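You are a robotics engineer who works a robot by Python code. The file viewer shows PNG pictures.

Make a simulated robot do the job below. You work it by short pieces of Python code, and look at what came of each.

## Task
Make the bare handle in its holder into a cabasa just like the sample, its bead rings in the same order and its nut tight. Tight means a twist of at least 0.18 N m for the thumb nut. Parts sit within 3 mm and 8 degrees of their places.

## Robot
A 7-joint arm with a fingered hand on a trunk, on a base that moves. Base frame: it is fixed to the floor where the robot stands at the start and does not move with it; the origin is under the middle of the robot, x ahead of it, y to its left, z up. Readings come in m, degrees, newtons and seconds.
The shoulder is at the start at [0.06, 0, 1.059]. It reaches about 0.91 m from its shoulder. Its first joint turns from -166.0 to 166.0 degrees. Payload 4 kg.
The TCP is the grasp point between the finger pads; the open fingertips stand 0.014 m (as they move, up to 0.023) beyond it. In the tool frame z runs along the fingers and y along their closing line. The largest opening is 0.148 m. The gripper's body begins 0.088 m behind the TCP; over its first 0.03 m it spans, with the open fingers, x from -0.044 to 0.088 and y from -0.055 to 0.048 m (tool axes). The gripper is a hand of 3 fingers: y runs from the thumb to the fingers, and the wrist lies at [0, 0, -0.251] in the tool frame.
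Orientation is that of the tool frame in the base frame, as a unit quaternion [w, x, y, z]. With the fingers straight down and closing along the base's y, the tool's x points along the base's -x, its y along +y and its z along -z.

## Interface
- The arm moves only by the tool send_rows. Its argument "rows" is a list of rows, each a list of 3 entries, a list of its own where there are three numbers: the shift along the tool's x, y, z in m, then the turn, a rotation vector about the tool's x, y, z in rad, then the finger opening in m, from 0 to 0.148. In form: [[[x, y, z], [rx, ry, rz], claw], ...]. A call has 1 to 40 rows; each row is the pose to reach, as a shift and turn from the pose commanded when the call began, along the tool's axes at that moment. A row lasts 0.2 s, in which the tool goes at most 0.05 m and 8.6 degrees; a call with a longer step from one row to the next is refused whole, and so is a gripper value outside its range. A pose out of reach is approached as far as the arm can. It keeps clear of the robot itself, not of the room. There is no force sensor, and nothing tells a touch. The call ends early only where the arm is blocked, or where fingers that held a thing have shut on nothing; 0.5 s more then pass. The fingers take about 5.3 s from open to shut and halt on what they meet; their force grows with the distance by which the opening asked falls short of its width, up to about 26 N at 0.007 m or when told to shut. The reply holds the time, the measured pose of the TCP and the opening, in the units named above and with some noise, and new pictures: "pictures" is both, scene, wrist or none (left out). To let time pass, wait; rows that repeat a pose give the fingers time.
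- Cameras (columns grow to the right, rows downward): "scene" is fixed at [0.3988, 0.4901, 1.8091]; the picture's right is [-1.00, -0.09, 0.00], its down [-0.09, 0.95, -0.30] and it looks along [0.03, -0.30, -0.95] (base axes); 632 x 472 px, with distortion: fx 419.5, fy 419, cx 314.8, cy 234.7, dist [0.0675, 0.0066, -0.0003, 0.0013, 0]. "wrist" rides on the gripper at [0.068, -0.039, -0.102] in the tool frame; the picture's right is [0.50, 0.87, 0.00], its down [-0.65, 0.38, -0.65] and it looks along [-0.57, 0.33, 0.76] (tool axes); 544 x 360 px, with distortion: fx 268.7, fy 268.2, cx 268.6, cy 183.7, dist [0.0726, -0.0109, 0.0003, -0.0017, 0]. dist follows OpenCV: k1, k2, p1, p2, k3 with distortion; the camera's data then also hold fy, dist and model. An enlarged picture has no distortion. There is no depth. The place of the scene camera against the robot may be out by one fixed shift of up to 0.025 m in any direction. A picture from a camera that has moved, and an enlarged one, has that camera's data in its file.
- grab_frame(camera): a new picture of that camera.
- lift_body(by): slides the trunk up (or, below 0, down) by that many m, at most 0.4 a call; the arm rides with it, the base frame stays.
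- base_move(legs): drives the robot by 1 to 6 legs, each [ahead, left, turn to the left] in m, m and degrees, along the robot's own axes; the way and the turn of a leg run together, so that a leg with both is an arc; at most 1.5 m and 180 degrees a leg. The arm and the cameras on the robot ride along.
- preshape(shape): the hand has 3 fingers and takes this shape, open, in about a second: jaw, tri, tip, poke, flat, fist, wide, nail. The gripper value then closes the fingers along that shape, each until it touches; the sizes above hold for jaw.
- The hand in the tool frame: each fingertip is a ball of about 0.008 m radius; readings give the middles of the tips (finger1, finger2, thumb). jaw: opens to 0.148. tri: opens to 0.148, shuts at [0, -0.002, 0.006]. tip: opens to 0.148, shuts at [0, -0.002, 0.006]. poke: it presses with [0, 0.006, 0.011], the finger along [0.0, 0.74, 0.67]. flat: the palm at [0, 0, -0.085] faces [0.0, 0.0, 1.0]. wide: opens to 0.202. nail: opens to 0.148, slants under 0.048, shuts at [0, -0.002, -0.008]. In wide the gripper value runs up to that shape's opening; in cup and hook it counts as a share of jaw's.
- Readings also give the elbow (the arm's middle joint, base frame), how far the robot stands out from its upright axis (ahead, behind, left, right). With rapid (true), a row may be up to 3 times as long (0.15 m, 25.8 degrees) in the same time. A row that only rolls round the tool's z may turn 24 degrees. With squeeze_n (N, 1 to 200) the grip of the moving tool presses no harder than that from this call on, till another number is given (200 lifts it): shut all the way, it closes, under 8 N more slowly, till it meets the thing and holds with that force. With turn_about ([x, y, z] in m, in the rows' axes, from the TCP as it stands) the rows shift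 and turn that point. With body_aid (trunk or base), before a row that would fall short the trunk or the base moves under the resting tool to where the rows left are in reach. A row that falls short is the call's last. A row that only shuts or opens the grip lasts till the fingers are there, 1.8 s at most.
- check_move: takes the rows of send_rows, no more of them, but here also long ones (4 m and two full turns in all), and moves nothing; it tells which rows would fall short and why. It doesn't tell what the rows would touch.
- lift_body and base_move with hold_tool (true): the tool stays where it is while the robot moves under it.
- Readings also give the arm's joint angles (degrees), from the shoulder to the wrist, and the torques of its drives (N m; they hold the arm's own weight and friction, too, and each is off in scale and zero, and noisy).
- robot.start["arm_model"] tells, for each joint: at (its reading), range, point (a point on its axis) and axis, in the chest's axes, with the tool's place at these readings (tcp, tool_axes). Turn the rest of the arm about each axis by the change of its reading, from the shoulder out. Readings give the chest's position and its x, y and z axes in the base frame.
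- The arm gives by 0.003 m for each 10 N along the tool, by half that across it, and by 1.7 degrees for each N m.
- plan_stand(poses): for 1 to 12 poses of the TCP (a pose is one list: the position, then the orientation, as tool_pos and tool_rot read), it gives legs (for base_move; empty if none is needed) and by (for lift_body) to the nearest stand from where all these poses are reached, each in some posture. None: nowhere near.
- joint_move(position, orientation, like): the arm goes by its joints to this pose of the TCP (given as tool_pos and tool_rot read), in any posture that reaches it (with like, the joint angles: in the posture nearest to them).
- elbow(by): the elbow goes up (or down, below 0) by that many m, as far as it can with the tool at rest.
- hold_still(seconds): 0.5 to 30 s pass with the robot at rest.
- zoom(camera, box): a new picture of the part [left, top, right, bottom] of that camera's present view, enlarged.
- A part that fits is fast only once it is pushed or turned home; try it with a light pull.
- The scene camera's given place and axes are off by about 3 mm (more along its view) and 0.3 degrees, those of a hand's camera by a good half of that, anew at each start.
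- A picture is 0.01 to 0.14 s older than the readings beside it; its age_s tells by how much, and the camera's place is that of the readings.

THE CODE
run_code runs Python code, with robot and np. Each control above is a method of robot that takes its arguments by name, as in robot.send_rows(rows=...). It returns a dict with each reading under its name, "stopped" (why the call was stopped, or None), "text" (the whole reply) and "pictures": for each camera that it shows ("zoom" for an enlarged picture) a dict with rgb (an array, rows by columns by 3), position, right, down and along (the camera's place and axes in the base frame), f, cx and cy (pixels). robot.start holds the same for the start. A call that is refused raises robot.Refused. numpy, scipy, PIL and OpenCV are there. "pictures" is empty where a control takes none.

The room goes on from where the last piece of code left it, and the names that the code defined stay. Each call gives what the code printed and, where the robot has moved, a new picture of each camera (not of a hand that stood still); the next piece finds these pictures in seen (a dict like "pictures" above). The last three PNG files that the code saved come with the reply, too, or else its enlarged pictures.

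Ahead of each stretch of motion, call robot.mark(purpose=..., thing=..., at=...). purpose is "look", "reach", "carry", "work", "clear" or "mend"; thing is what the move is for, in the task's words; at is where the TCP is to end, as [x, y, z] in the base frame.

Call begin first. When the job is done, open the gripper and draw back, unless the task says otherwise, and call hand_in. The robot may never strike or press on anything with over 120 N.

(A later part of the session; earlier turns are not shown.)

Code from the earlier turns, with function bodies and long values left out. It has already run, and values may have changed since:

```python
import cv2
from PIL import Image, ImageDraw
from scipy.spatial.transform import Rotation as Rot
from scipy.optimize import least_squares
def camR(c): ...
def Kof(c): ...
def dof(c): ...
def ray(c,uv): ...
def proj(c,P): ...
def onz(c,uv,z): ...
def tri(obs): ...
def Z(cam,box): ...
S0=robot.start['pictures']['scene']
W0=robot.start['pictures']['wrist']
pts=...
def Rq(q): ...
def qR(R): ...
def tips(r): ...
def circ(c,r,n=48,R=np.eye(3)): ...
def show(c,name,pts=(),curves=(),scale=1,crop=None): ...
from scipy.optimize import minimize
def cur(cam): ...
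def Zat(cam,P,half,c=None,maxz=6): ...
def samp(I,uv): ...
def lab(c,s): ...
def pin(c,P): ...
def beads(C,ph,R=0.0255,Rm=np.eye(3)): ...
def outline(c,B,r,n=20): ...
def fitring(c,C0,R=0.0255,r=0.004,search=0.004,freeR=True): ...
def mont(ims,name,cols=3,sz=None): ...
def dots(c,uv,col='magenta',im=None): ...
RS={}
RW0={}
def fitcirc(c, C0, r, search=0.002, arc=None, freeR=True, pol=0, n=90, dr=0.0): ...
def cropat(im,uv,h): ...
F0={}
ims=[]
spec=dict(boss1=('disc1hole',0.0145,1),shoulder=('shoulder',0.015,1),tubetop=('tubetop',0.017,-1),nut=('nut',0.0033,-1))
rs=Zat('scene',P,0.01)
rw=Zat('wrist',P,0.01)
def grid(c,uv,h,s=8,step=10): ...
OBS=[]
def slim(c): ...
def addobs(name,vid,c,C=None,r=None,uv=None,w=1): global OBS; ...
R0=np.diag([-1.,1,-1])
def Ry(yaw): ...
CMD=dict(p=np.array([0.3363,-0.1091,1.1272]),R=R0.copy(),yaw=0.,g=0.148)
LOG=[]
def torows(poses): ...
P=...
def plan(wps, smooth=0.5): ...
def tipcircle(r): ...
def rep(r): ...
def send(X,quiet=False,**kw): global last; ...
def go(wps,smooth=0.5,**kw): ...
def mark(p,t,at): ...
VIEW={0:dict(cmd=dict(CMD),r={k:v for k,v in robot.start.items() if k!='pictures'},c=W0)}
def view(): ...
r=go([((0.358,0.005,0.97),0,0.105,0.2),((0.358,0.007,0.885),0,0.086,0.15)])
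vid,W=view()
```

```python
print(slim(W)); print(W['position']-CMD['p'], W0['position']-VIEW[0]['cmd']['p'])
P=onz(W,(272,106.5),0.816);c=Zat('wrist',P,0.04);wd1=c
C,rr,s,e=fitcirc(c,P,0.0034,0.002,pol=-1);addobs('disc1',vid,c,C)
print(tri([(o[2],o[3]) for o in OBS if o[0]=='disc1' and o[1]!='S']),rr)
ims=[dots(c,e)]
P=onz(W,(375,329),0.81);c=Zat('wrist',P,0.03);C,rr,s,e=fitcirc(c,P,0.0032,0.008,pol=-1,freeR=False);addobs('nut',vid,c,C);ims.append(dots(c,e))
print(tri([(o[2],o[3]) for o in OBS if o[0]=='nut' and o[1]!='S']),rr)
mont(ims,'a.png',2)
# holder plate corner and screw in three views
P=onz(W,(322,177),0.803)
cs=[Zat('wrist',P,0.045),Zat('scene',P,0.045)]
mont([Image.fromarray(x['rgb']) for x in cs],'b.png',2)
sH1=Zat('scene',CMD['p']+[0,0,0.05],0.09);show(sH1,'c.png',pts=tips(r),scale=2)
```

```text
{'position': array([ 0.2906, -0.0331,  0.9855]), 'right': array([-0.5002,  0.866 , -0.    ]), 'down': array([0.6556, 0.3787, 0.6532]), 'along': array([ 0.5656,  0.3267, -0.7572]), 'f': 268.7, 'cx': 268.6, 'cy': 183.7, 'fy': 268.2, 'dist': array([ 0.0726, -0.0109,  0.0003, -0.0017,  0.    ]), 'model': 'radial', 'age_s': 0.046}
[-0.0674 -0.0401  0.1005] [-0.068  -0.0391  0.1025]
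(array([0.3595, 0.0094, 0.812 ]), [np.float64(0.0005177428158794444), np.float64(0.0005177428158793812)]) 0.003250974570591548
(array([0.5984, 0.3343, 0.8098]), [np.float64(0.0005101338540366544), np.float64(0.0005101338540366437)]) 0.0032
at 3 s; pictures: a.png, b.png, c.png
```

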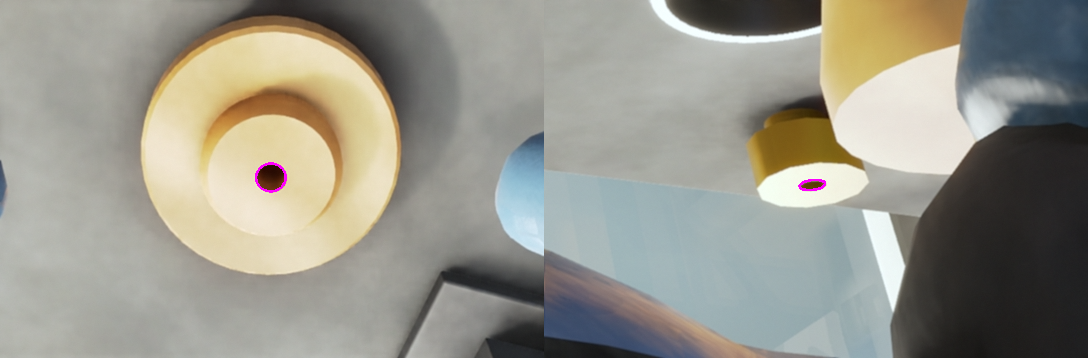

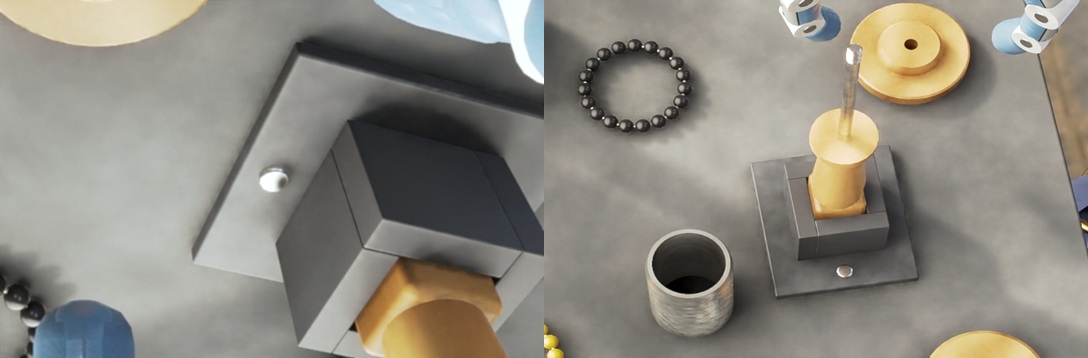

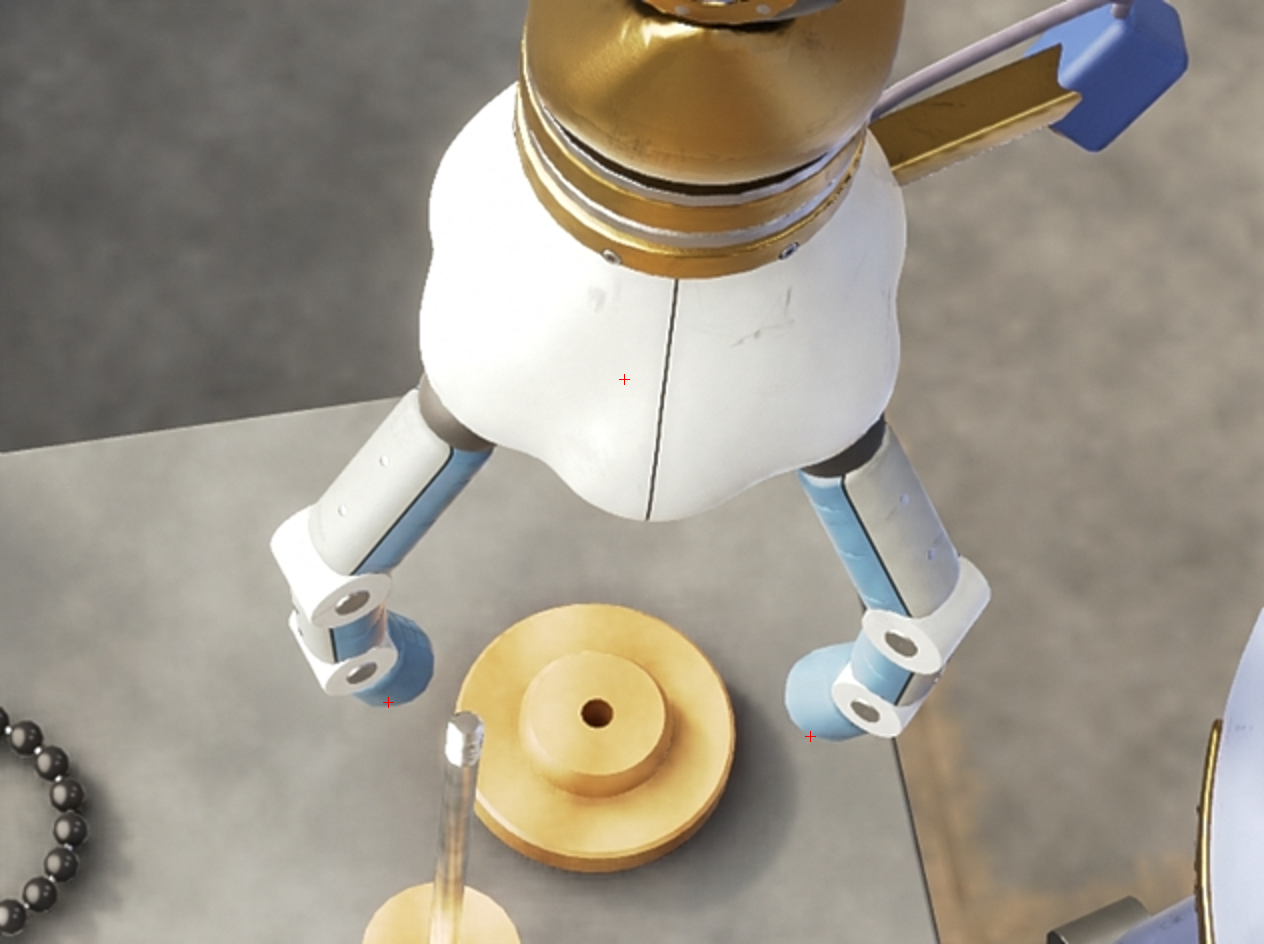

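```python
RINGS=['green','yel1','yel2','white1','white2','blue','red1','red2']
TG=np.array([0.068,-0.039,-0.102])
def BA(verbose=True):
    global SOL
    vs=sorted({o[1] for o in OBS if o[1]!='S'}|set(VIEW));names=sorted({o[0] for o in OBS})
    Rg=Rot.from_matrix([Rq(VIEW[v]['r']['tool_rot']).T@camR(VIEW[v]['c']) for v in vs]).mean().as_matrix()
    idx={};x0=[]
    def add(k,v): idx[k]=slice(len(x0),len(x0)+len(v));x0.extend(v)
    add('S',[0]*6);add('H',[0]*6);add('G',[0]*3);add('off',[0]*3);add('ring',[797,25.2])
    for v in vs: add(('v',v),[0]*6)
    for n in names:
        ob=[(o[2],o[3]) for o in OBS if o[0]==n]
        add(n,list(1e3*(SOL['P'][n] if 'SOL' in globals() and n in SOL['P'] else tri(ob)[0] if len(ob)>1 else onz(*ob[0],0.8))))
    x0=np.array(x0,float);rv=lambda a:Rot.from_rotvec(np.radians(a)).as_matrix()
    def cams(x):
        o={'S':(S0['position']+x[idx['S']][:3]/1e3,rv(x[idx['S']][3:])@camR(S0))};tl={}
        h=x[idx['H']];Rh=rv(h[3:])@Rg
        for v in vs:
            d=x[idx['v',v]];p=VIEW[v]['cmd']['p']+d[:3]/1e3;R=rv(d[3:])@VIEW[v]['cmd']['R'];tl[v]=(p,R)
            o[v]=(p+R@(TG+h[:3]/1e3),R@Rh)
        return o,tl
    pre={v:(np.degrees(Rot.from_matrix(Rq(VIEW[v]['r']['tool_rot'])@VIEW[v]['cmd']['R'].T).as_rotvec()),np.degrees(Rot.from_matrix(camR(VIEW[v]['c'])@Rg.T@VIEW[v]['cmd']['R'].T).as_rotvec())) for v in vs}
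    def res(x,det=False):
        cm,tl=cams(x);out=[x[idx['S']][:3]/15,x[idx['S']][3:]/.3,x[idx['H']][:3]/1.8,x[idx['H']][3:]/.18,x[idx['G']]/.3,x[idx['off']]/1.5];D=[]
        for v in vs:
            p,R=tl[v];d=x[idx['v',v]]
            out+=[(p-VIEW[v]['r']['tool_pos'])*1e3/.5,(p+R@(TG+x[idx['G']]/1e3)-VIEW[v]['c']['position'])*1e3/.5,(d[:3]-x[idx['off']])/VIEW[v].get('sc',.5),(d[3:]-pre[v][0])/.08,(d[3:]-pre[v][1])/.07,d[3:]/VIEW[v].get('sr',.15)]
        for n,v,c,uv,ar,w in OBS:
            P=x[idx[n]]/1e3;Q=(P-cm[v][0])@cm[v][1]
            e=(Q[:2]/Q[2]-(uv-[c['cx'],c['cy']])/c['f']);sg=(0.0003 if v=='S' else 0.0008)/w
            out.append(e/sg);D.append((n,v,np.round(e*Q[2]*1e3,2)))
            if ar is not None and n in RINGS: out.append([(ar*np.linalg.norm(Q)*1e3-x[idx['ring']][1])/.08])
        for n in names:
            if n in RINGS: out.append([(x[idx[n]][2]-x[idx['ring']][0])/.05])
            out.append((x[idx[n]]-x0[idx[n]])/100)
        for n in AXIS:
            if n in idx: out.append((x[idx['rodtip']][:2]-x[idx[n]][:2])/.3)
        return D if det else np.concatenate(out)
    m=least_squares(res,x0,loss='soft_l1',f_scale=2);x=m.x;sd=np.sqrt(np.diag(np.linalg.inv(m.jac.T@m.jac)))
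    cm,tl=cams(x);SOL=dict(cm=cm,tl=tl,P={n:x[idx[n]]/1e3 for n in names},x=x,idx=idx,off=x[idx['off']]/1e3,tc=TG+x[idx['H']][:3]/1e3,Rc=rv(x[idx['H']][3:])@Rg,D=res(x,True))
    if verbose:
        for k in idx:
            if verbose is True and not isinstance(k,tuple) or verbose is not True and k in verbose: print(k,np.round(x[idx[k]],2),'+-',np.round(sd[idx[k]],2))
        print('cost',m.cost,'n',len(m.fun)-len(x)-3*len(names),'worst',sorted(SOL['D'],key=lambda d:-np.linalg.norm(d[2]))[:3])
AXIS=['shoulder']
def fix(c,v):
    p,R=SOL['cm'][v];d={k:a for k,a in c.items() if k!='_R'};d.update(position=p,right=R[:,0],down=R[:,1],along=R[:,2]);return d
BA()
c=fix(wd1,1);P=SOL['P']['disc1']
# circles on the axis of the disc: fit height and radius
def fitaxis(c,xy,z0,r0,arc=None,pol=0,dz=0.003,dr=0.001,n=90):
    az=np.arctan2(c['position'][1]-xy[1],c['position'][0]-xy[0])
    a=np.arange(n)*2*np.pi/n if arc is None else np.concatenate([az+np.radians(m+np.linspace(-h,h,max(6,int(n*h/180)))) for m,h in np.reshape(arc,(-1,2))])
    U=np.c_[np.cos(a),np.sin(a),0*a];I=lab(c,0.8)
    def geo(p):
        P=np.r_[xy[:2],p[0]]+p[1]*U;uv=pin(c,P);t=pin(c,P+1e-5*np.c_[-U[:,1],U[:,0],0*a])-uv;nn=np.c_[t[:,1],-t[:,0]];nn/=np.linalg.norm(nn,axis=1)[:,None]
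        return uv,nn*np.sign(((uv-pin(c,np.r_[xy[:2],p[0]]))*nn).sum(1))[:,None]
    def sc(p):
        uv,nn=geo(p);D=samp(I,uv-nn)-samp(I,uv+nn)
        if pol: x=pol*D[:,0];return -(np.sign(x)*np.sqrt(abs(x))).mean()
        return -np.sqrt(np.linalg.norm(D,axis=1)).mean()
    b=min(((z0+z,r0+q) for z in np.arange(-dz,dz+1e-6,1e-4) for q in np.arange(-dr,dr+1e-6,1e-4)),key=sc)
    return np.round(b,4),round(-sc(b),2),geo(b)[0]
im=None
for nm,z,rr,arc in [('bosstop',P[2],.0148,(0,80)),('bossbase',P[2]-.008,.0165,(0,70)),('disctop',P[2]-.008,.03,(180,80)),('disctopnear',P[2]-.008,.03,(0,70)),('discbot',P[2]-.018,.029,(0,60))]:
    b,s,e=fitaxis(c,P,z,rr,arc);print(nm,b,s);im=dots(c,e[::3],im=im)
im.resize((1088,720)).save('a.png')
```

```text
S [  0.36   1.59 -20.18  -0.05  -0.23  -0.35] +- [3.43 4.62 3.44 0.2  0.14 0.17]
H [ 0.01 -0.04 -0.26 -0.1   0.14 -0.1 ] +- [1.78 1.78 1.8  0.11 0.1  0.16]
G [ 0.05 -0.1  -0.15] +- [0.26 0.27 0.28]
off [ 0.21 -0.31 -1.07] +- [0.44 0.45 0.49]
ring [799.83  25.01] +- [2.55 0.1 ]
blue [294.08 314.84 799.83] +- [2.22 2.53 2.55]
disc1 [358.44   9.95 812.92] +- [1.98 1.91 2.6 ]
green [516.88 323.99 799.83] +- [2.51 2.55 2.55]
nut [594.68 332.54 811.68] +- [2.65 2.61 2.4 ]
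red1 [294.58 400.73 799.83] +- [2.34 2.75 2.55]
red2 [529.12 428.41 799.83] +- [2.69 2.83 2.55]
rodtip [ 388.69  113.71 1015.71] +- [2.02 2.09 2.05]
shoulder [388.78 113.74 917.09] +- [2.03 2.08 2.24]
tubetop [453.04 166.68 863.03] +- [2.2  2.18 2.38]
white1 [406.19 249.47 799.83] +- [2.22 2.34 2.55]
white2 [391.53 382.98 799.83] +- [2.4  2.68 2.55]
yel1 [637.61 135.25 799.84] +- [2.63 2.26 2.55]
yel2 [539.41 208.95 799.83] +- [2.43 2.3  2.55]
cost 9.297699235114045 n 53 worst [('yel1', 0, array([ 0.02, -0.16])), ('nut', 0, array([-0.06,  0.09])), ('green', 0, array([0.1 , 0.03]))]
bosstop [0.813  0.0144] 5.29
bossbase [0.8058 0.0163] 3.15
disctop [0.8045 0.0302] 5.11
disctopnear [0.8051 0.0301] 5.25
discbot [0.7977 0.03  ] 4.31
at 3 s; pictures: a.png
```

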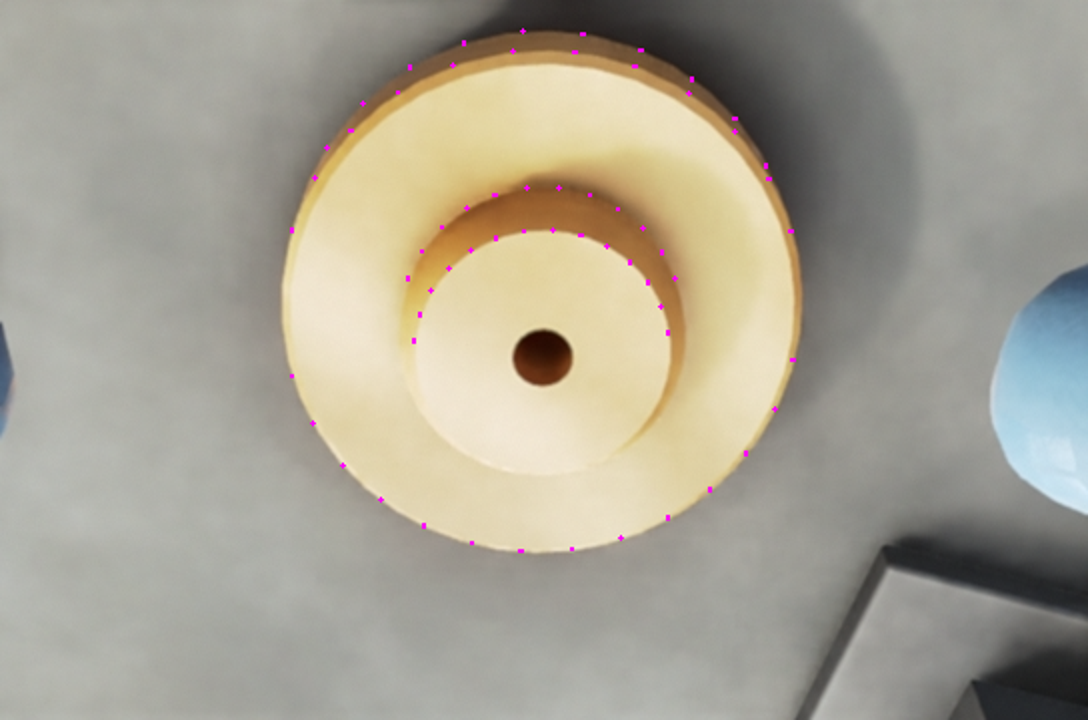

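```python
P=SOL['P']['disc1'];off=SOL['off']
r=go([(np.array([P[0],P[1]+0.001,0.8165])-off,0,0.074,0.08)])
vid,W=view()
c=Zat('wrist',P,0.05);wd2=c
C,rr,s,e=fitcirc(c,P,0.0034,0.003,pol=-1);addobs('disc1',vid,c,C);print(rr)
BA(['disc1','ring','H','off','S'])
show(fix(c,vid),'a.png',pts=tips(r),scale=2)
sH2=Zat('scene',CMD['p'],0.06);show(fix(sH2,'S'),'b.png',pts=tips(r),scale=2)
```

```text
t 5.2 stop None pos [0.3587, 0.0116, 0.8171] err mm [ 0.5  0.3 -0.5] rot [0.   0.11 0.  ] g 0.0733
  tips [[0.0392, 0.0219, 0.0064], [-0.0388, 0.0232, 0.0059], [0.0002, -0.0445, 0.0061]] c [-0.2  0.4] d 73.7
  q [-19.0, 22.0, -18.2, 139.2, 19.1, 20.9, -106.0] tau [0.41, -10.11, -0.03, -2.9, -0.03, -0.12, -0.02] chest [0.0003, -0.0001, 1.0578]
0.0032989084882521823
S [  0.66   1.76 -20.26  -0.06  -0.21  -0.36] +- [3.43 4.56 3.29 0.2  0.14 0.17]
H [ 0.   -0.03 -0.24 -0.15  0.12 -0.12] +- [1.78 1.78 1.79 0.09 0.1  0.16]
off [ 0.17 -0.22 -0.87] +- [0.37 0.38 0.4 ]
ring [800.57  24.99] +- [2.22 0.09]
disc1 [358.25  10.2  813.68] +- [1.96 1.87 2.2 ]
cost 13.078334459537803 n 67 worst [('yel1', 0, array([ 0.02, -0.11])), ('nut', 0, array([-0.11,  0.02])), ('shoulder', 'S', array([ 0.08, -0.01]))]
at 5 s; pictures: scene, wrist, a.png, b.png
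```

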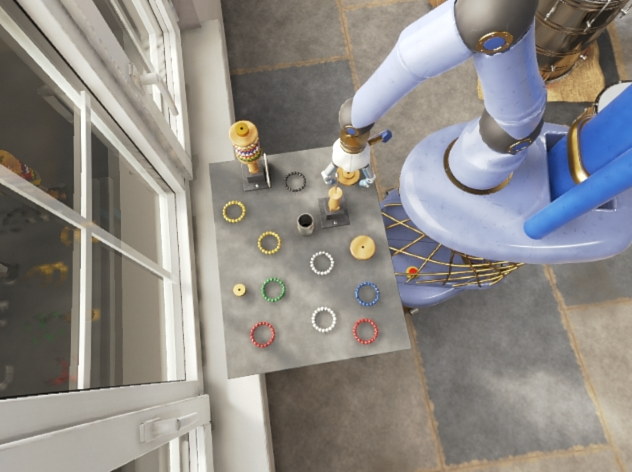

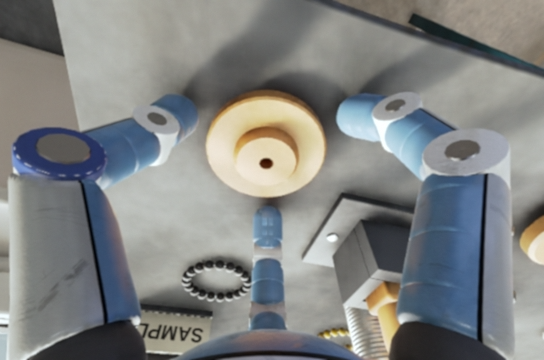

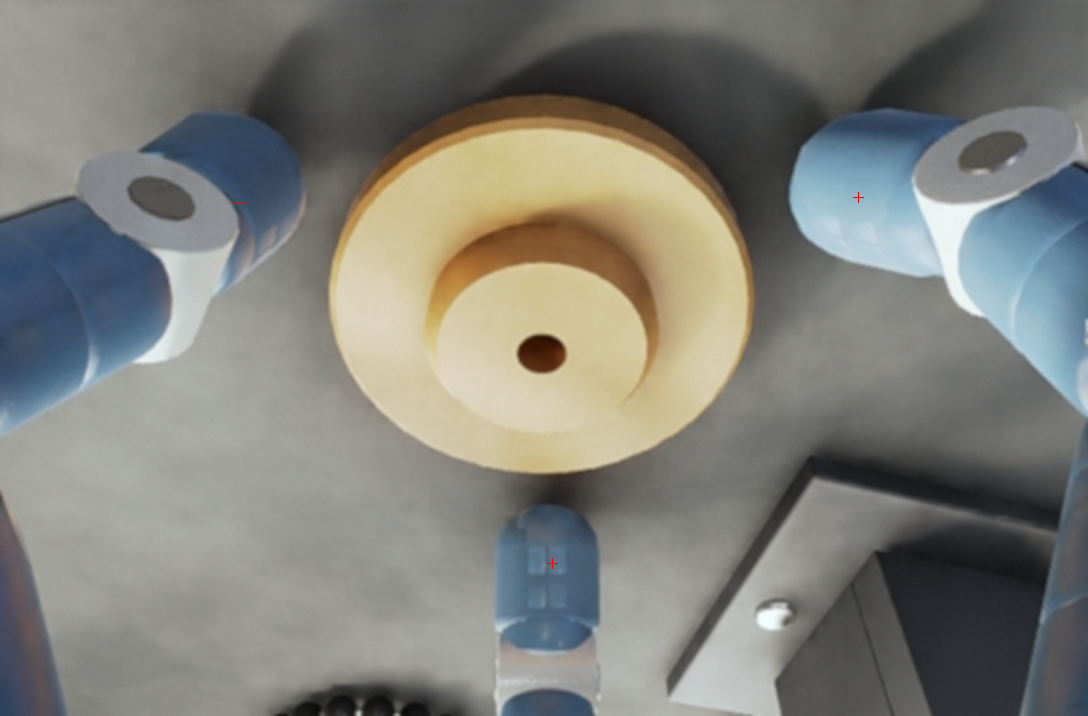

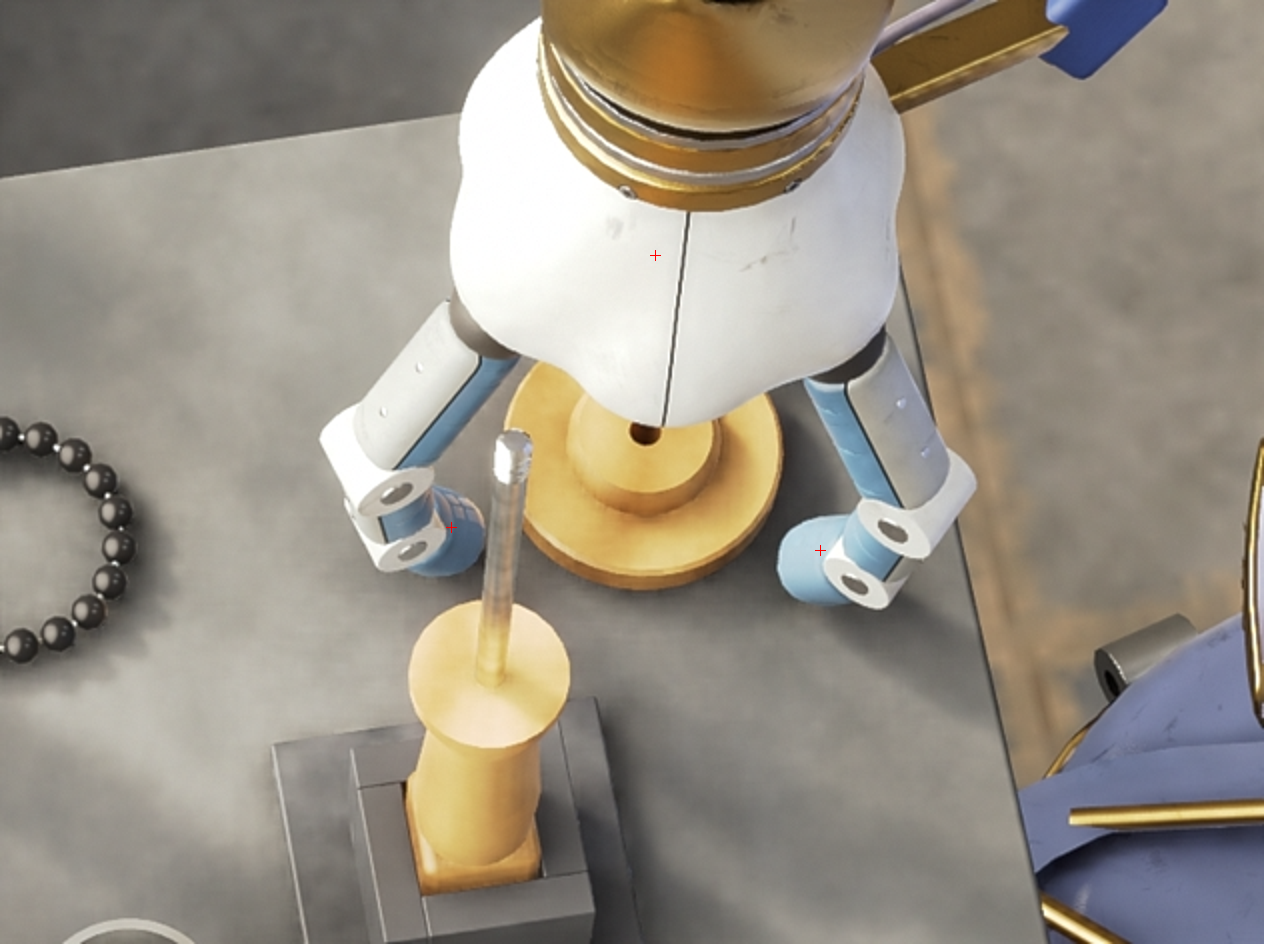

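```python
P=SOL['P']['disc1'];off=SOL['off']
r=go([(np.array([P[0],P[1],0.8130])-off,0,0.069,0.01)],smooth=0.2)
vid,W=view()
c=Zat('wrist',P,0.05)
C,rr,s,e=fitcirc(c,P,0.0033,0.003,pol=-1);addobs('disc1',vid,c,C);print(rr)
VIEW[vid]['sc']=3
BA(['disc1',('v',2),('v',3)])
show(fix(c,vid),'a.png',pts=tips(r),scale=2)
```

```text
t 6.6 stop None pos [0.3582, 0.0107, 0.8148] err mm [0.1 0.3 0.9] rot [0.11 0.   0.  ] g 0.0681
  tips [[0.0358, 0.0213, 0.0064], [-0.0358, 0.0213, 0.0057], [0.0003, -0.0422, 0.0058]] c [ 0.  -0.4] d 67.7
  q [-20.0, 22.5, -19.6, 139.3, 21.8, 20.6, -108.8] tau [-0.35, -8.34, -0.4, -2.5, -0.07, 0.09, 0.01] chest [0.0002, -0.0001, 1.0578]
0.0032861257706129432
('v', 2) [ 0.05  0.01 -0.59  0.02  0.13 -0.03] +- [0.3  0.28 0.32 0.05 0.05 0.05]
('v', 3) [ 0.35 -0.07  0.9   0.05 -0.    0.  ] +- [0.31 0.29 0.36 0.05 0.05 0.05]
disc1 [357.96  10.47 814.31] +- [1.96 1.86 2.13]
cost 17.204158279428256 n 81 worst [('nut', 0, array([-0.16, -0.03])), ('disc1', 0, array([0.1 , 0.03])), ('nut', 1, array([ 0.09, -0.  ]))]
at 7 s; pictures: scene, wrist, a.png
```

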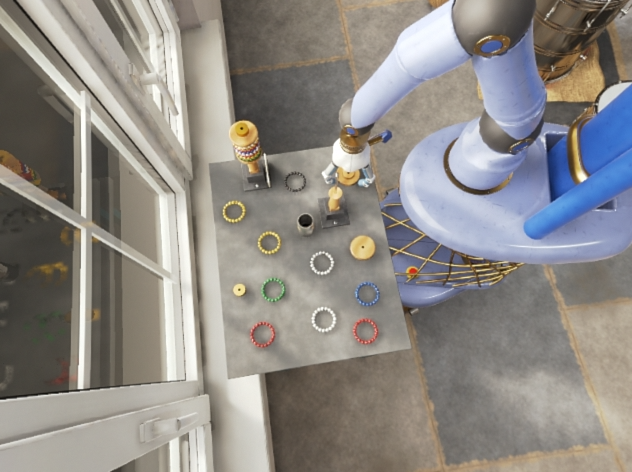

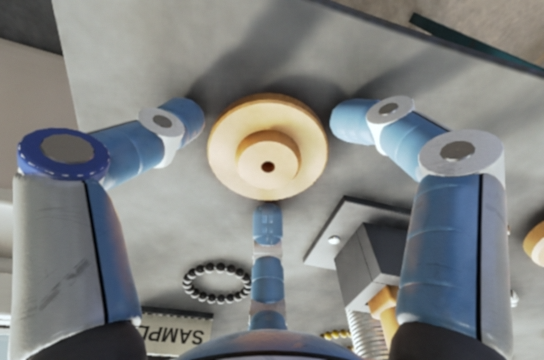

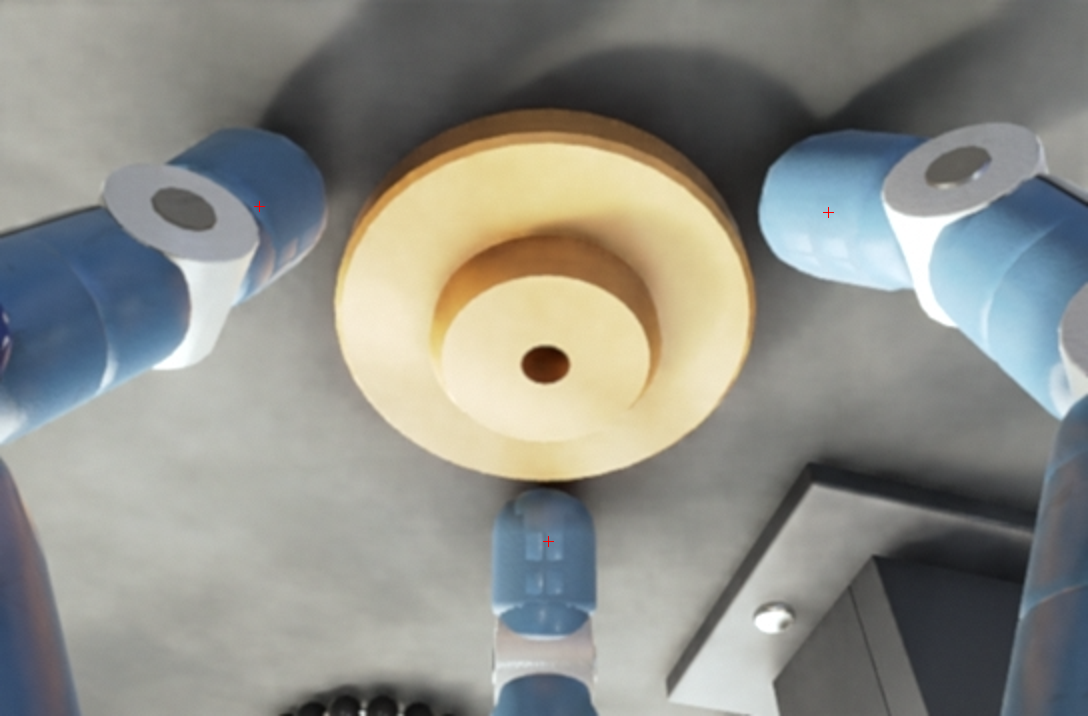

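```python
ZT=0.8156   # commanded TCP height at which the tips just touch the table
p=CMD['p'].copy();p[2]=ZT
r=send([np.r_[p,0,0.064],np.r_[p,0,0.052]],squeeze_n=12)
print(r['text'])
vid,W=view();VIEW[vid]['sc']=1
c=Zat('wrist',P,0.05);wg1=c
C,rr,s,e=fitcirc(c,P,0.0033,0.003,pol=-1);print(C,rr,pin(c,C),OBS[-1][3]);uvg1=pin(c,C)
show(c,'a.png',pts=tips(r),scale=2)
```

```text
t 7.7 stop None pos [0.358, 0.0109, 0.8152] err mm [-0.1  0.5 -0.4] rot [0.   0.11 0.11] g 0.0557
  tips [[0.0287, 0.0174, 0.0051], [-0.0291, 0.0168, 0.0044], [0.0, -0.0347, 0.0052]] c [-0.  -0.7] d 51.9
  q [-20.3, 22.5, -19.9, 139.3, 21.5, 20.8, -108.5] tau [0.05, -9.85, -0.4, -3.03, -0.09, -0.01, 0.03] chest [0.0003, -0.0001, 1.0578]
time: 7.7
tool_pos: [0.358, 0.0109, 0.8152]
tool_rot: [-0.001, -0.001, 1.0, 0.0]
grip_width: 0.0557
shape: jaw
fingertips: [[0.0287, 0.0174, 0.0051], [-0.0291, 0.0168, 0.0044], [0.0, -0.0347, 0.0052]]
joint angles: [-20.3, 22.5, -19.9, 139.3, 21.5, 20.8, -108.5]
joint torques: [0.05, -9.85, -0.4, -3.03, -0.09, -0.01, 0.03]
elbow: [0.2165, 0.0448, 1.3592]
joints allow a turn about the tool's z of: [330.0, -150.0]
trunk travel left (down, up): [-0.494, 0.096]
robot x, y, heading: [-0.002, -0.0031, -0.1]
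stands out: [0.425, 0.285, 0.335, 0.261]
chest position: [0.0003, -0.0001, 1.0578]
chest axes: [[1.0, 0.0, -0.0001], [0.0, 1.0, -0.0001], [0.0001, 0.0001, 1.0]]
[0.3613 0.0113 0.8137] 0.003294025841208011 [269.1483 187.1574] [272.2777 182.004 ]
at 8 s; pictures: scene, wrist, a.png
```

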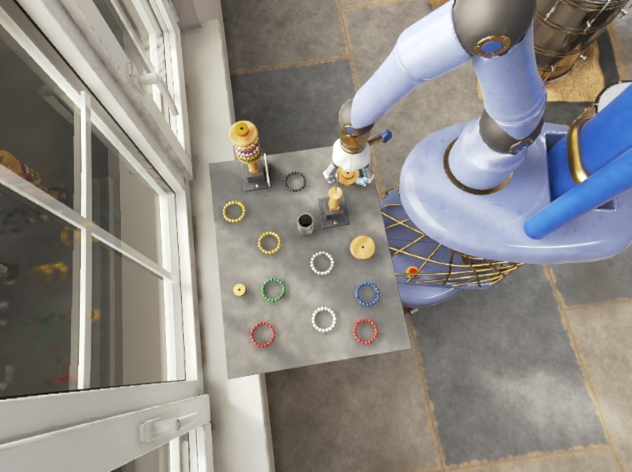

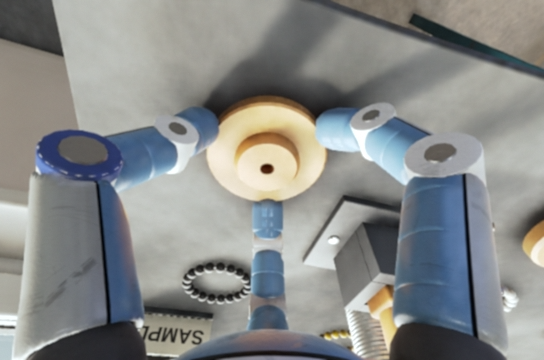

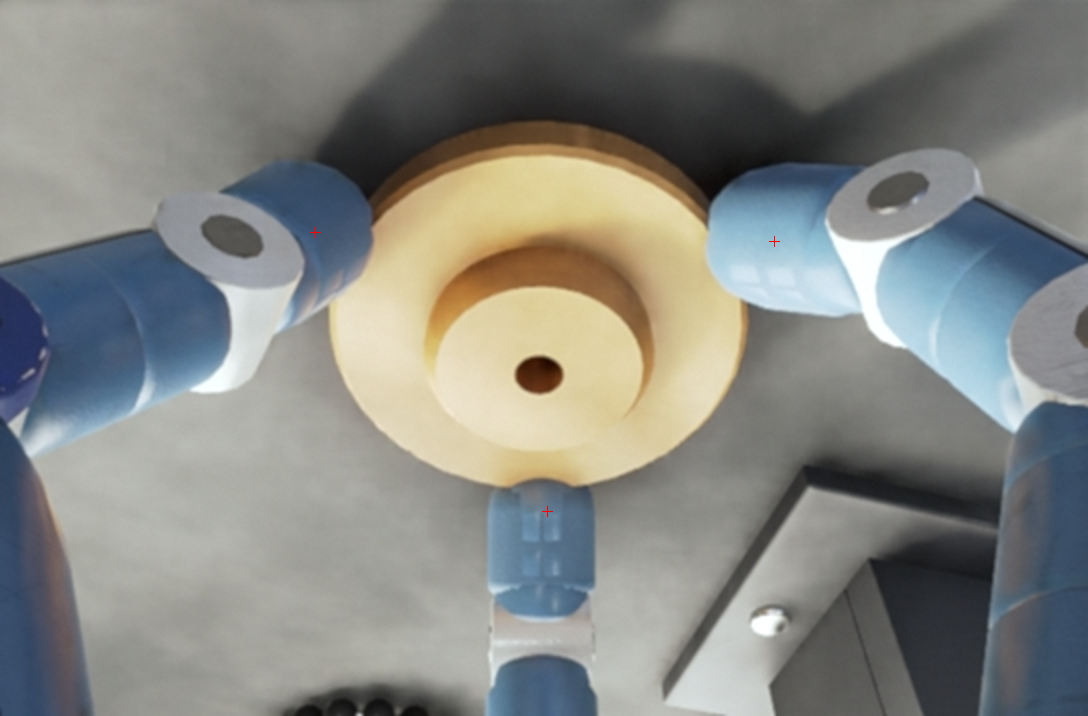

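```python
a=Zat('scene',CMD['p']+[0,0.01,0],0.03)
b=Z('wrist',[170,90,250,150]);c=Z('wrist',[290,90,370,150])
```

```text
at 8 s; pictures: 106_zoom.png, 107_zoom.png, 108_zoom.png
```

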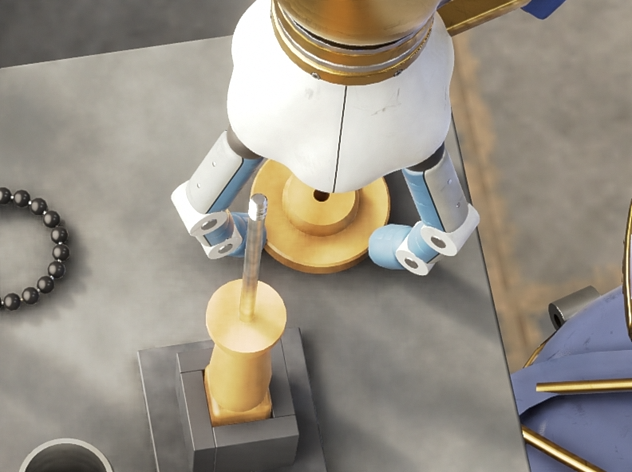

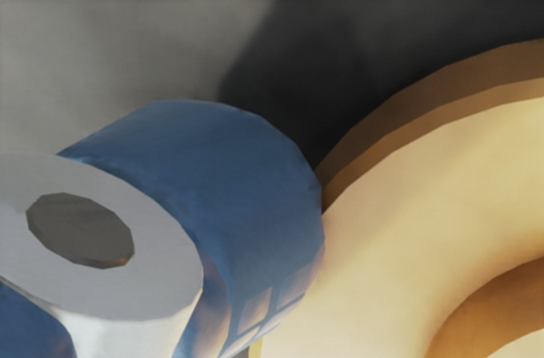

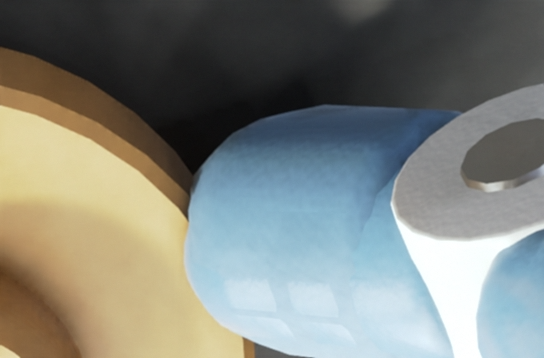

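```python
mark('carry','lower wooden disc',[0.389,0.114,0.942])
p=CMD['p'].copy()
r=go([(p+[0,0,0.012],0,None,0.03),(p+[0,0,0.03],0,None,0.06)],smooth=0.3)
vid,W=view()
c=Zat('wrist',P+[0,0,0.03],0.05)
C,rr,s,e=fitcirc(c,P+[0,0,0.03],0.0033,0.004,pol=-1);print(C,rr,s)
show(c,'a.png',pts=tips(r),scale=2)
```

```text
t 9.1 stop None pos [0.3583, 0.011, 0.8449] err mm [ 0.2  0.6 -0.7] rot [0. 0. 0.] g 0.0555
  tips [[0.0287, 0.0174, 0.0051], [-0.0291, 0.0168, 0.0044], [0.0, -0.0347, 0.0052]] c [-0.  -0.7] d 51.9
  q [-24.5, 17.0, -24.3, 138.9, 15.8, 26.3, -103.2] tau [0.3, -8.27, -0.21, -3.82, -0.09, 0.02, 0.05] chest [0.0002, -0.0002, 1.0578]
[0.3597 0.0092 0.8437] 0.003259742994766197 7.881032943725586
at 9 s; pictures: scene, wrist, a.png
```

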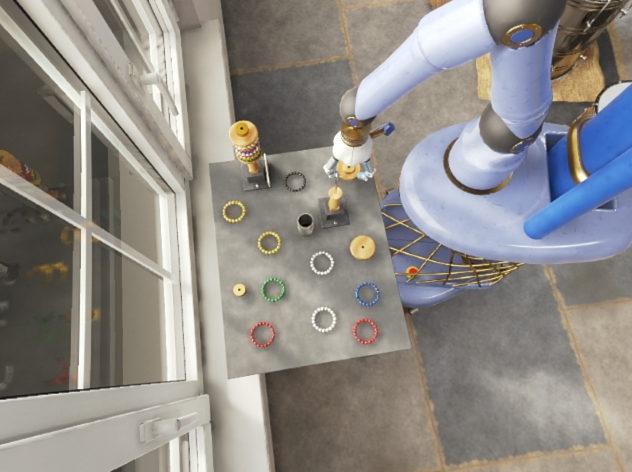

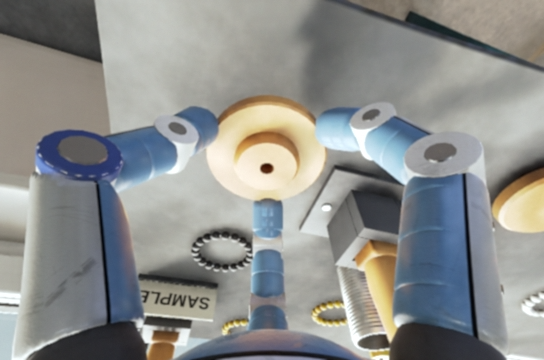

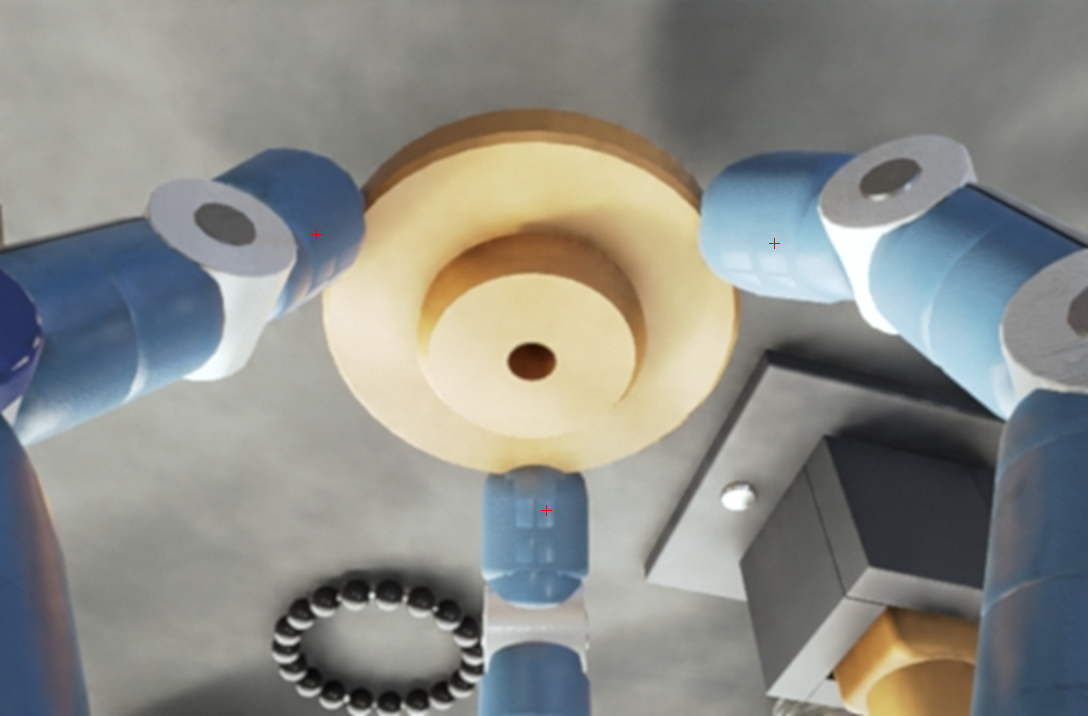

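```python
import inspect
addobs('disc1g',4,wg1,uv=uvg1)
EXTRA=[lambda P,tl:[(P['disc1g'][2]-P['disc1'][2])/.0002],
       lambda P,tl:((tl[4][1].T@(P['disc1g']-tl[4][0]))[:2]-[0,-0.0005])/.0005,
       lambda P,tl:[(P['green'][2]-0.004-0.8003)/.0007,(P['disc1'][2]-P['green'][2]-0.013)/.0005]]
def BA(verbose=True):
    global SOL
    vs=sorted({o[1] for o in OBS if o[1]!='S'});names=sorted({o[0] for o in OBS})
    Rg=Rot.from_matrix([Rq(VIEW[v]['r']['tool_rot']).T@camR(VIEW[v]['c']) for v in VIEW]).mean().as_matrix()
    idx={};x0=[]
    def add(k,v): idx[k]=slice(len(x0),len(x0)+len(v));x0.extend(v)
    add('S',[0,0,-18,0,0,0]);add('H',[0]*6);add('G',[0]*3);add('off',[0]*3);add('ring',[804,25.])
    for v in vs: add(('v',v),[0]*6)
    for n in names:
        ob=[(o[2],o[3]) for o in OBS if o[0]==n]
        add(n,list(1e3*(SOL['P'][n] if n in SOL['P'] else tri(ob)[0] if len(ob)>1 else onz(*ob[0],0.81))))
    x0=np.array(x0,float);rv=lambda a:cv2.Rodrigues(np.radians(a))[0];RS0=camR(S0)
    def cams(x):
        o={'S':(S0['position']+x[idx['S']][:3]/1e3,rv(x[idx['S']][3:])@RS0)};tl={}
        h=x[idx['H']];Rh=rv(h[3:])@Rg
        for v in vs:
            d=x[idx['v',v]];p=VIEW[v]['cmd']['p']+d[:3]/1e3;R=rv(d[3:])@VIEW[v]['cmd']['R'];tl[v]=(p,R)
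            o[v]=(p+R@(TG+h[:3]/1e3),R@Rh)
        return o,tl
    pre={v:(np.degrees(Rot.from_matrix(Rq(VIEW[v]['r']['tool_rot'])@VIEW[v]['cmd']['R'].T).as_rotvec()),np.degrees(Rot.from_matrix(camR(VIEW[v]['c'])@Rg.T@VIEW[v]['cmd']['R'].T).as_rotvec())) for v in vs}
    def res(x,det=False):
        cm,tl=cams(x);out=[x[idx['S']][:3]/15,x[idx['S']][3:]/.3,x[idx['H']][:3]/1.8,x[idx['H']][3:]/.18,x[idx['G']]/.3,x[idx['off']]/1.5];D=[]
        for v in vs:
            p,R=tl[v];d=x[idx['v',v]]
            out+=[(p-VIEW[v]['r']['tool_pos'])*1e3/.3,(p+R@(TG+x[idx['G']]/1e3)-VIEW[v]['c']['position'])*1e3/.8,(d[:3]-x[idx['off']])/VIEW[v].get('sc',.4),(d[3:]-pre[v][0])/.08,(d[3:]-pre[v][1])/.09,d[3:]/VIEW[v].get('sr',.08)]
        for n,v,c,uv,ar,w in OBS:
            P=x[idx[n]]/1e3;Q=(P-cm[v][0])@cm[v][1]
            e=(Q[:2]/Q[2]-(uv-[c['cx'],c['cy']])/c['f']);sg=(0.0003 if v=='S' else 0.0008)/w
            out.append(e/sg)
            if det: D.append((n,v,np.round(e*Q[2]*1e3,2)))
            if ar is not None and n in RINGS: out.append([(ar*np.linalg.norm(Q)*1e3-x[idx['ring']][1])/.08])
        for n in names:
            if n in RINGS: out.append([(x[idx[n]][2]-x[idx['ring']][0])/.05])
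            out.append((x[idx[n]]-x0[idx[n]])/100)
        for n in AXIS:
            if n in idx: out.append((x[idx['rodtip']][:2]-x[idx[n]][:2])/.2)
        P={n:x[idx[n]]/1e3 for n in names}
        out+=[f(P,tl) for f in EXTRA]
        return D if det else np.concatenate(out)
    m=least_squares(res,x0,loss='soft_l1',f_scale=2);x=m.x;sd=np.sqrt(np.diag(np.linalg.inv(m.jac.T@m.jac)))
    cm,tl=cams(x);SOL=dict(cm=cm,tl=tl,P={n:x[idx[n]]/1e3 for n in names},x=x,idx=idx,off=x[idx['off']]/1e3,tc=TG+x[idx['H']][:3]/1e3,Rc=rv(x[idx['H']][3:])@Rg,D=res(x,True))
    if verbose:
        for k in idx:
            if verbose is True and not isinstance(k,tuple) or verbose is not True and k in verbose: print(k,np.round(x[idx[k]],2),'+-',np.round(sd[idx[k]],2))
        print('cost',round(m.cost,1),'n',len(m.fun)-len(x)-3*len(names),'worst',sorted(SOL['D'],key=lambda d:-np.linalg.norm(d[2]))[:3])
def fix(c,v):
    if v in SOL['cm']: p,R=SOL['cm'][v]
    else:
        m=VIEW[v]['cmd'];p=(m['p']+SOL['off']+VIEW[v]['r']['tool_pos'])/2+m['R']@SOL['tc'];R=m['R']@SOL['Rc']
    d={k:a for k,a in c.items() if k!='_R'};d.update(position=p,right=R[:,0],down=R[:,1],along=R[:,2]);return d
def ZW(P,half,maxz=6): return fix(Zat('wrist',P,half,c=fix(W,vid),maxz=maxz),vid)
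def ZS(P,half,maxz=6): return fix(Zat('scene',P,half,c=fix(S0,'S'),maxz=maxz),'S')
BA()
ROD=SOL['P']['rodtip'];off=SOL['off'];p=CMD['p'].copy()
r=go([((p[0],p[1],1.02),0,None,0.16),((p[0]+.008,p[1]+.028,1.056),0,None,0.14),(np.r_[ROD[:2]-off[:2],1.052],0,None,0.10)])
vid,W=view()
```

```text
S [  0.22   0.45 -19.85  -0.09  -0.14  -0.33] +- [2.91 3.76 3.   0.18 0.12 0.18]
H [ 0.52 -0.86 -2.19 -0.26  0.18 -0.2 ] +- [0.81 0.61 1.05 0.08 0.09 0.16]
G [ 0.02 -0.09 -0.19] +- [0.24 0.25 0.25]
off [ 0.21  0.05 -0.97] +- [0.27 0.27 0.29]
ring [804.04  24.91] +- [0.69 0.07]
blue [292.81 313.57 804.05] +- [1.15 1.25 0.69]
disc1 [357.04   9.71 817.  ] +- [0.58 0.55 0.8 ]
disc1g [358.15  10.45 817.01] +- [0.56 0.56 0.83]
green [514.75 322.86 804.05] +- [1.25 1.26 0.69]
nut [592.25 331.41 815.71] +- [1.35 1.36 0.91]
red1 [293.28 399.15 804.05] +- [1.37 1.45 0.69]
red2 [526.89 426.84 804.05] +- [1.53 1.52 0.69]
rodtip [ 387.48  113.04 1018.45] +- [0.79 0.83 0.93]
shoulder [387.48 113.07 920.35] +- [0.78 0.8  0.89]
tubetop [451.37 165.98 866.69] +- [0.88 0.9  0.89]
white1 [404.54 248.51 804.04] +- [0.99 1.02 0.69]
white2 [389.88 381.52 804.05] +- [1.32 1.37 0.69]
yel1 [635.03 134.86 804.04] +- [1.14 1.11 0.69]
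yel2 [537.24 208.22 804.04] +- [1.05 1.05 0.69]
cost 20.1 n 97 worst [('nut', 0, array([-0.18, -0.12])), ('disc1', 0, array([0.15, 0.01])), ('green', 0, array([ 0.02, -0.07]))]
time: 11.5
tool_pos: [0.3727, 0.0606, 1.0541]
tool_rot: [-0.001, 0.0, 1.0, -0.002]
grip_width: 0.052
shape: jaw
fingertips: [[0.0278, 0.0162, 0.0052], [-0.0277, 0.0163, 0.0064], [-0.0003, -0.0344, 0.0048]]
joint angles: [-33.7, -5.6, -21.1, 118.0, -2.3, 67.3, -76.5]
joint torques: [-0.05, -5.61, 0.55, -6.17, -0.05, -0.11, -0.01]
elbow: [0.0663, -0.0102, 1.3964]
joints allow a turn about the tool's z of: [250.0, -100.0]
trunk travel left (down, up): [-0.494, 0.096]
robot x, y, heading: [-0.002, -0.0031, -0.1]
stands out: [0.438, 0.285, 0.336, 0.261]
chest position: [0.0003, -0.0, 1.0578]
chest axes: [[1.0, 0.0, -0.0002], [0.0, 1.0, -0.0002], [0.0002, 0.0002, 1.0]]
stopped in row 10: the held thing left the tool; the commanded pose is now the measured one
Traceback (most recent call last):
  File "code18", line 61, in <module>
    r=go([((p[0],p[1],1.02),0,None,0.16),((p[0]+.008,p[1]+.028,1.056),0,None,0.14),(np.r_[ROD[:2]-off[:2],1.052],0,None,0.10)])
  File "code10", line 31, in go
    def go(wps,smooth=0.5,**kw): return send(plan(wps,smooth),**kw)
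                                        ~~~~^^^^^^^^^^^^^^^^^^^^^^^
  File "code10", line 28, in send
    print(r['text']);raise RuntimeError('stopped: '+str(r['stopped']))
                     ^^^^^^^^^^^^^^^^^^^^^^^^^^^^^^^^^^^^^^^^^^^^^^^^^
RuntimeError: stopped: stopped in row 10: the held thing left the tool; the commanded pose is now the measured one
at 11 s; pictures: scene, wrist
```

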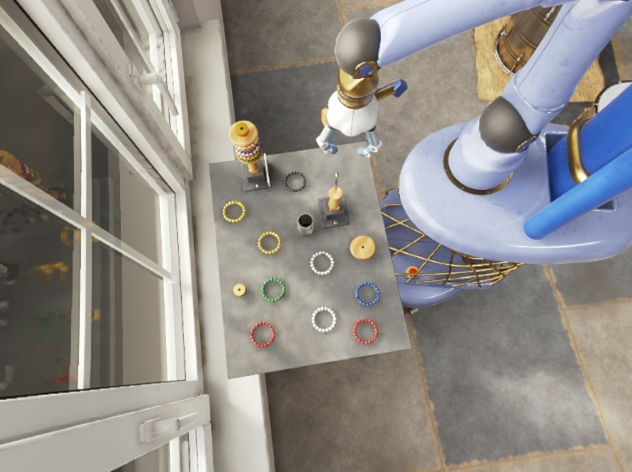

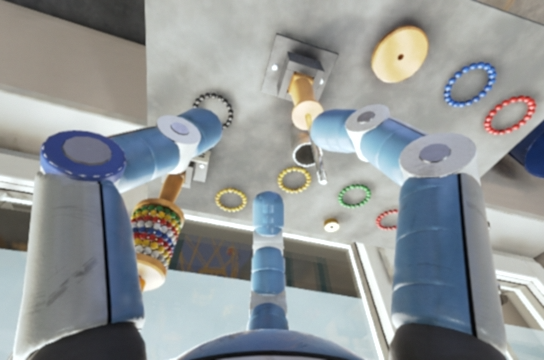

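```python
def resync(r):
    R=Rq(r['tool_rot']);M=R@R0.T
    CMD.update(p=np.array(r['tool_pos']),R=R,yaw=float(np.degrees(np.arctan2(M[1,0],M[0,0]))))
    LOG[-1]=(dict(CMD),LOG[-1][1])
resync(last);print(CMD)
print(robot.check_move(rows=[[[0,0,0],[0,0,0],0.052]])['text'],tips(last))
vid,W=view();VIEW[vid]['sc']=3;VIEW[vid]['sr']=.3
a=Z('scene',[215,0,435,165]);b=Z('scene',[350,130,480,330]);c=Z('wrist',[0,0,272,180]);d=Z('wrist',[272,0,544,180])
mont([Image.fromarray(x['rgb']) for x in (a,b)],'a.png',2);mont([Image.fromarray(x['rgb']) for x in (c,d)],'b.png',2)
Image.fromarray(cur('scene')['rgb']).resize((1264,944)).save('c.png')
```

```text
{'p': array([0.3727, 0.0606, 1.0541]), 'R': array([[-1.   , -0.   , -0.002],
       [ 0.   ,  1.   , -0.004],
       [ 0.002, -0.004, -1.   ]]), 'yaw': -0.0002291824305038155, 'g': np.float64(0.052)}
every row is in reach
fingertips at the last pose, as now bent (base frame): [[0.343, 0.077, 1.05], [0.401, 0.077, 1.049], [0.372, 0.026, 1.049]] [[0.3449 0.0768 1.0489]
 [0.4004 0.0769 1.0476]
 [0.373  0.0262 1.0494]]
at 13 s; pictures: scene, wrist, a.png, b.png, c.png
```

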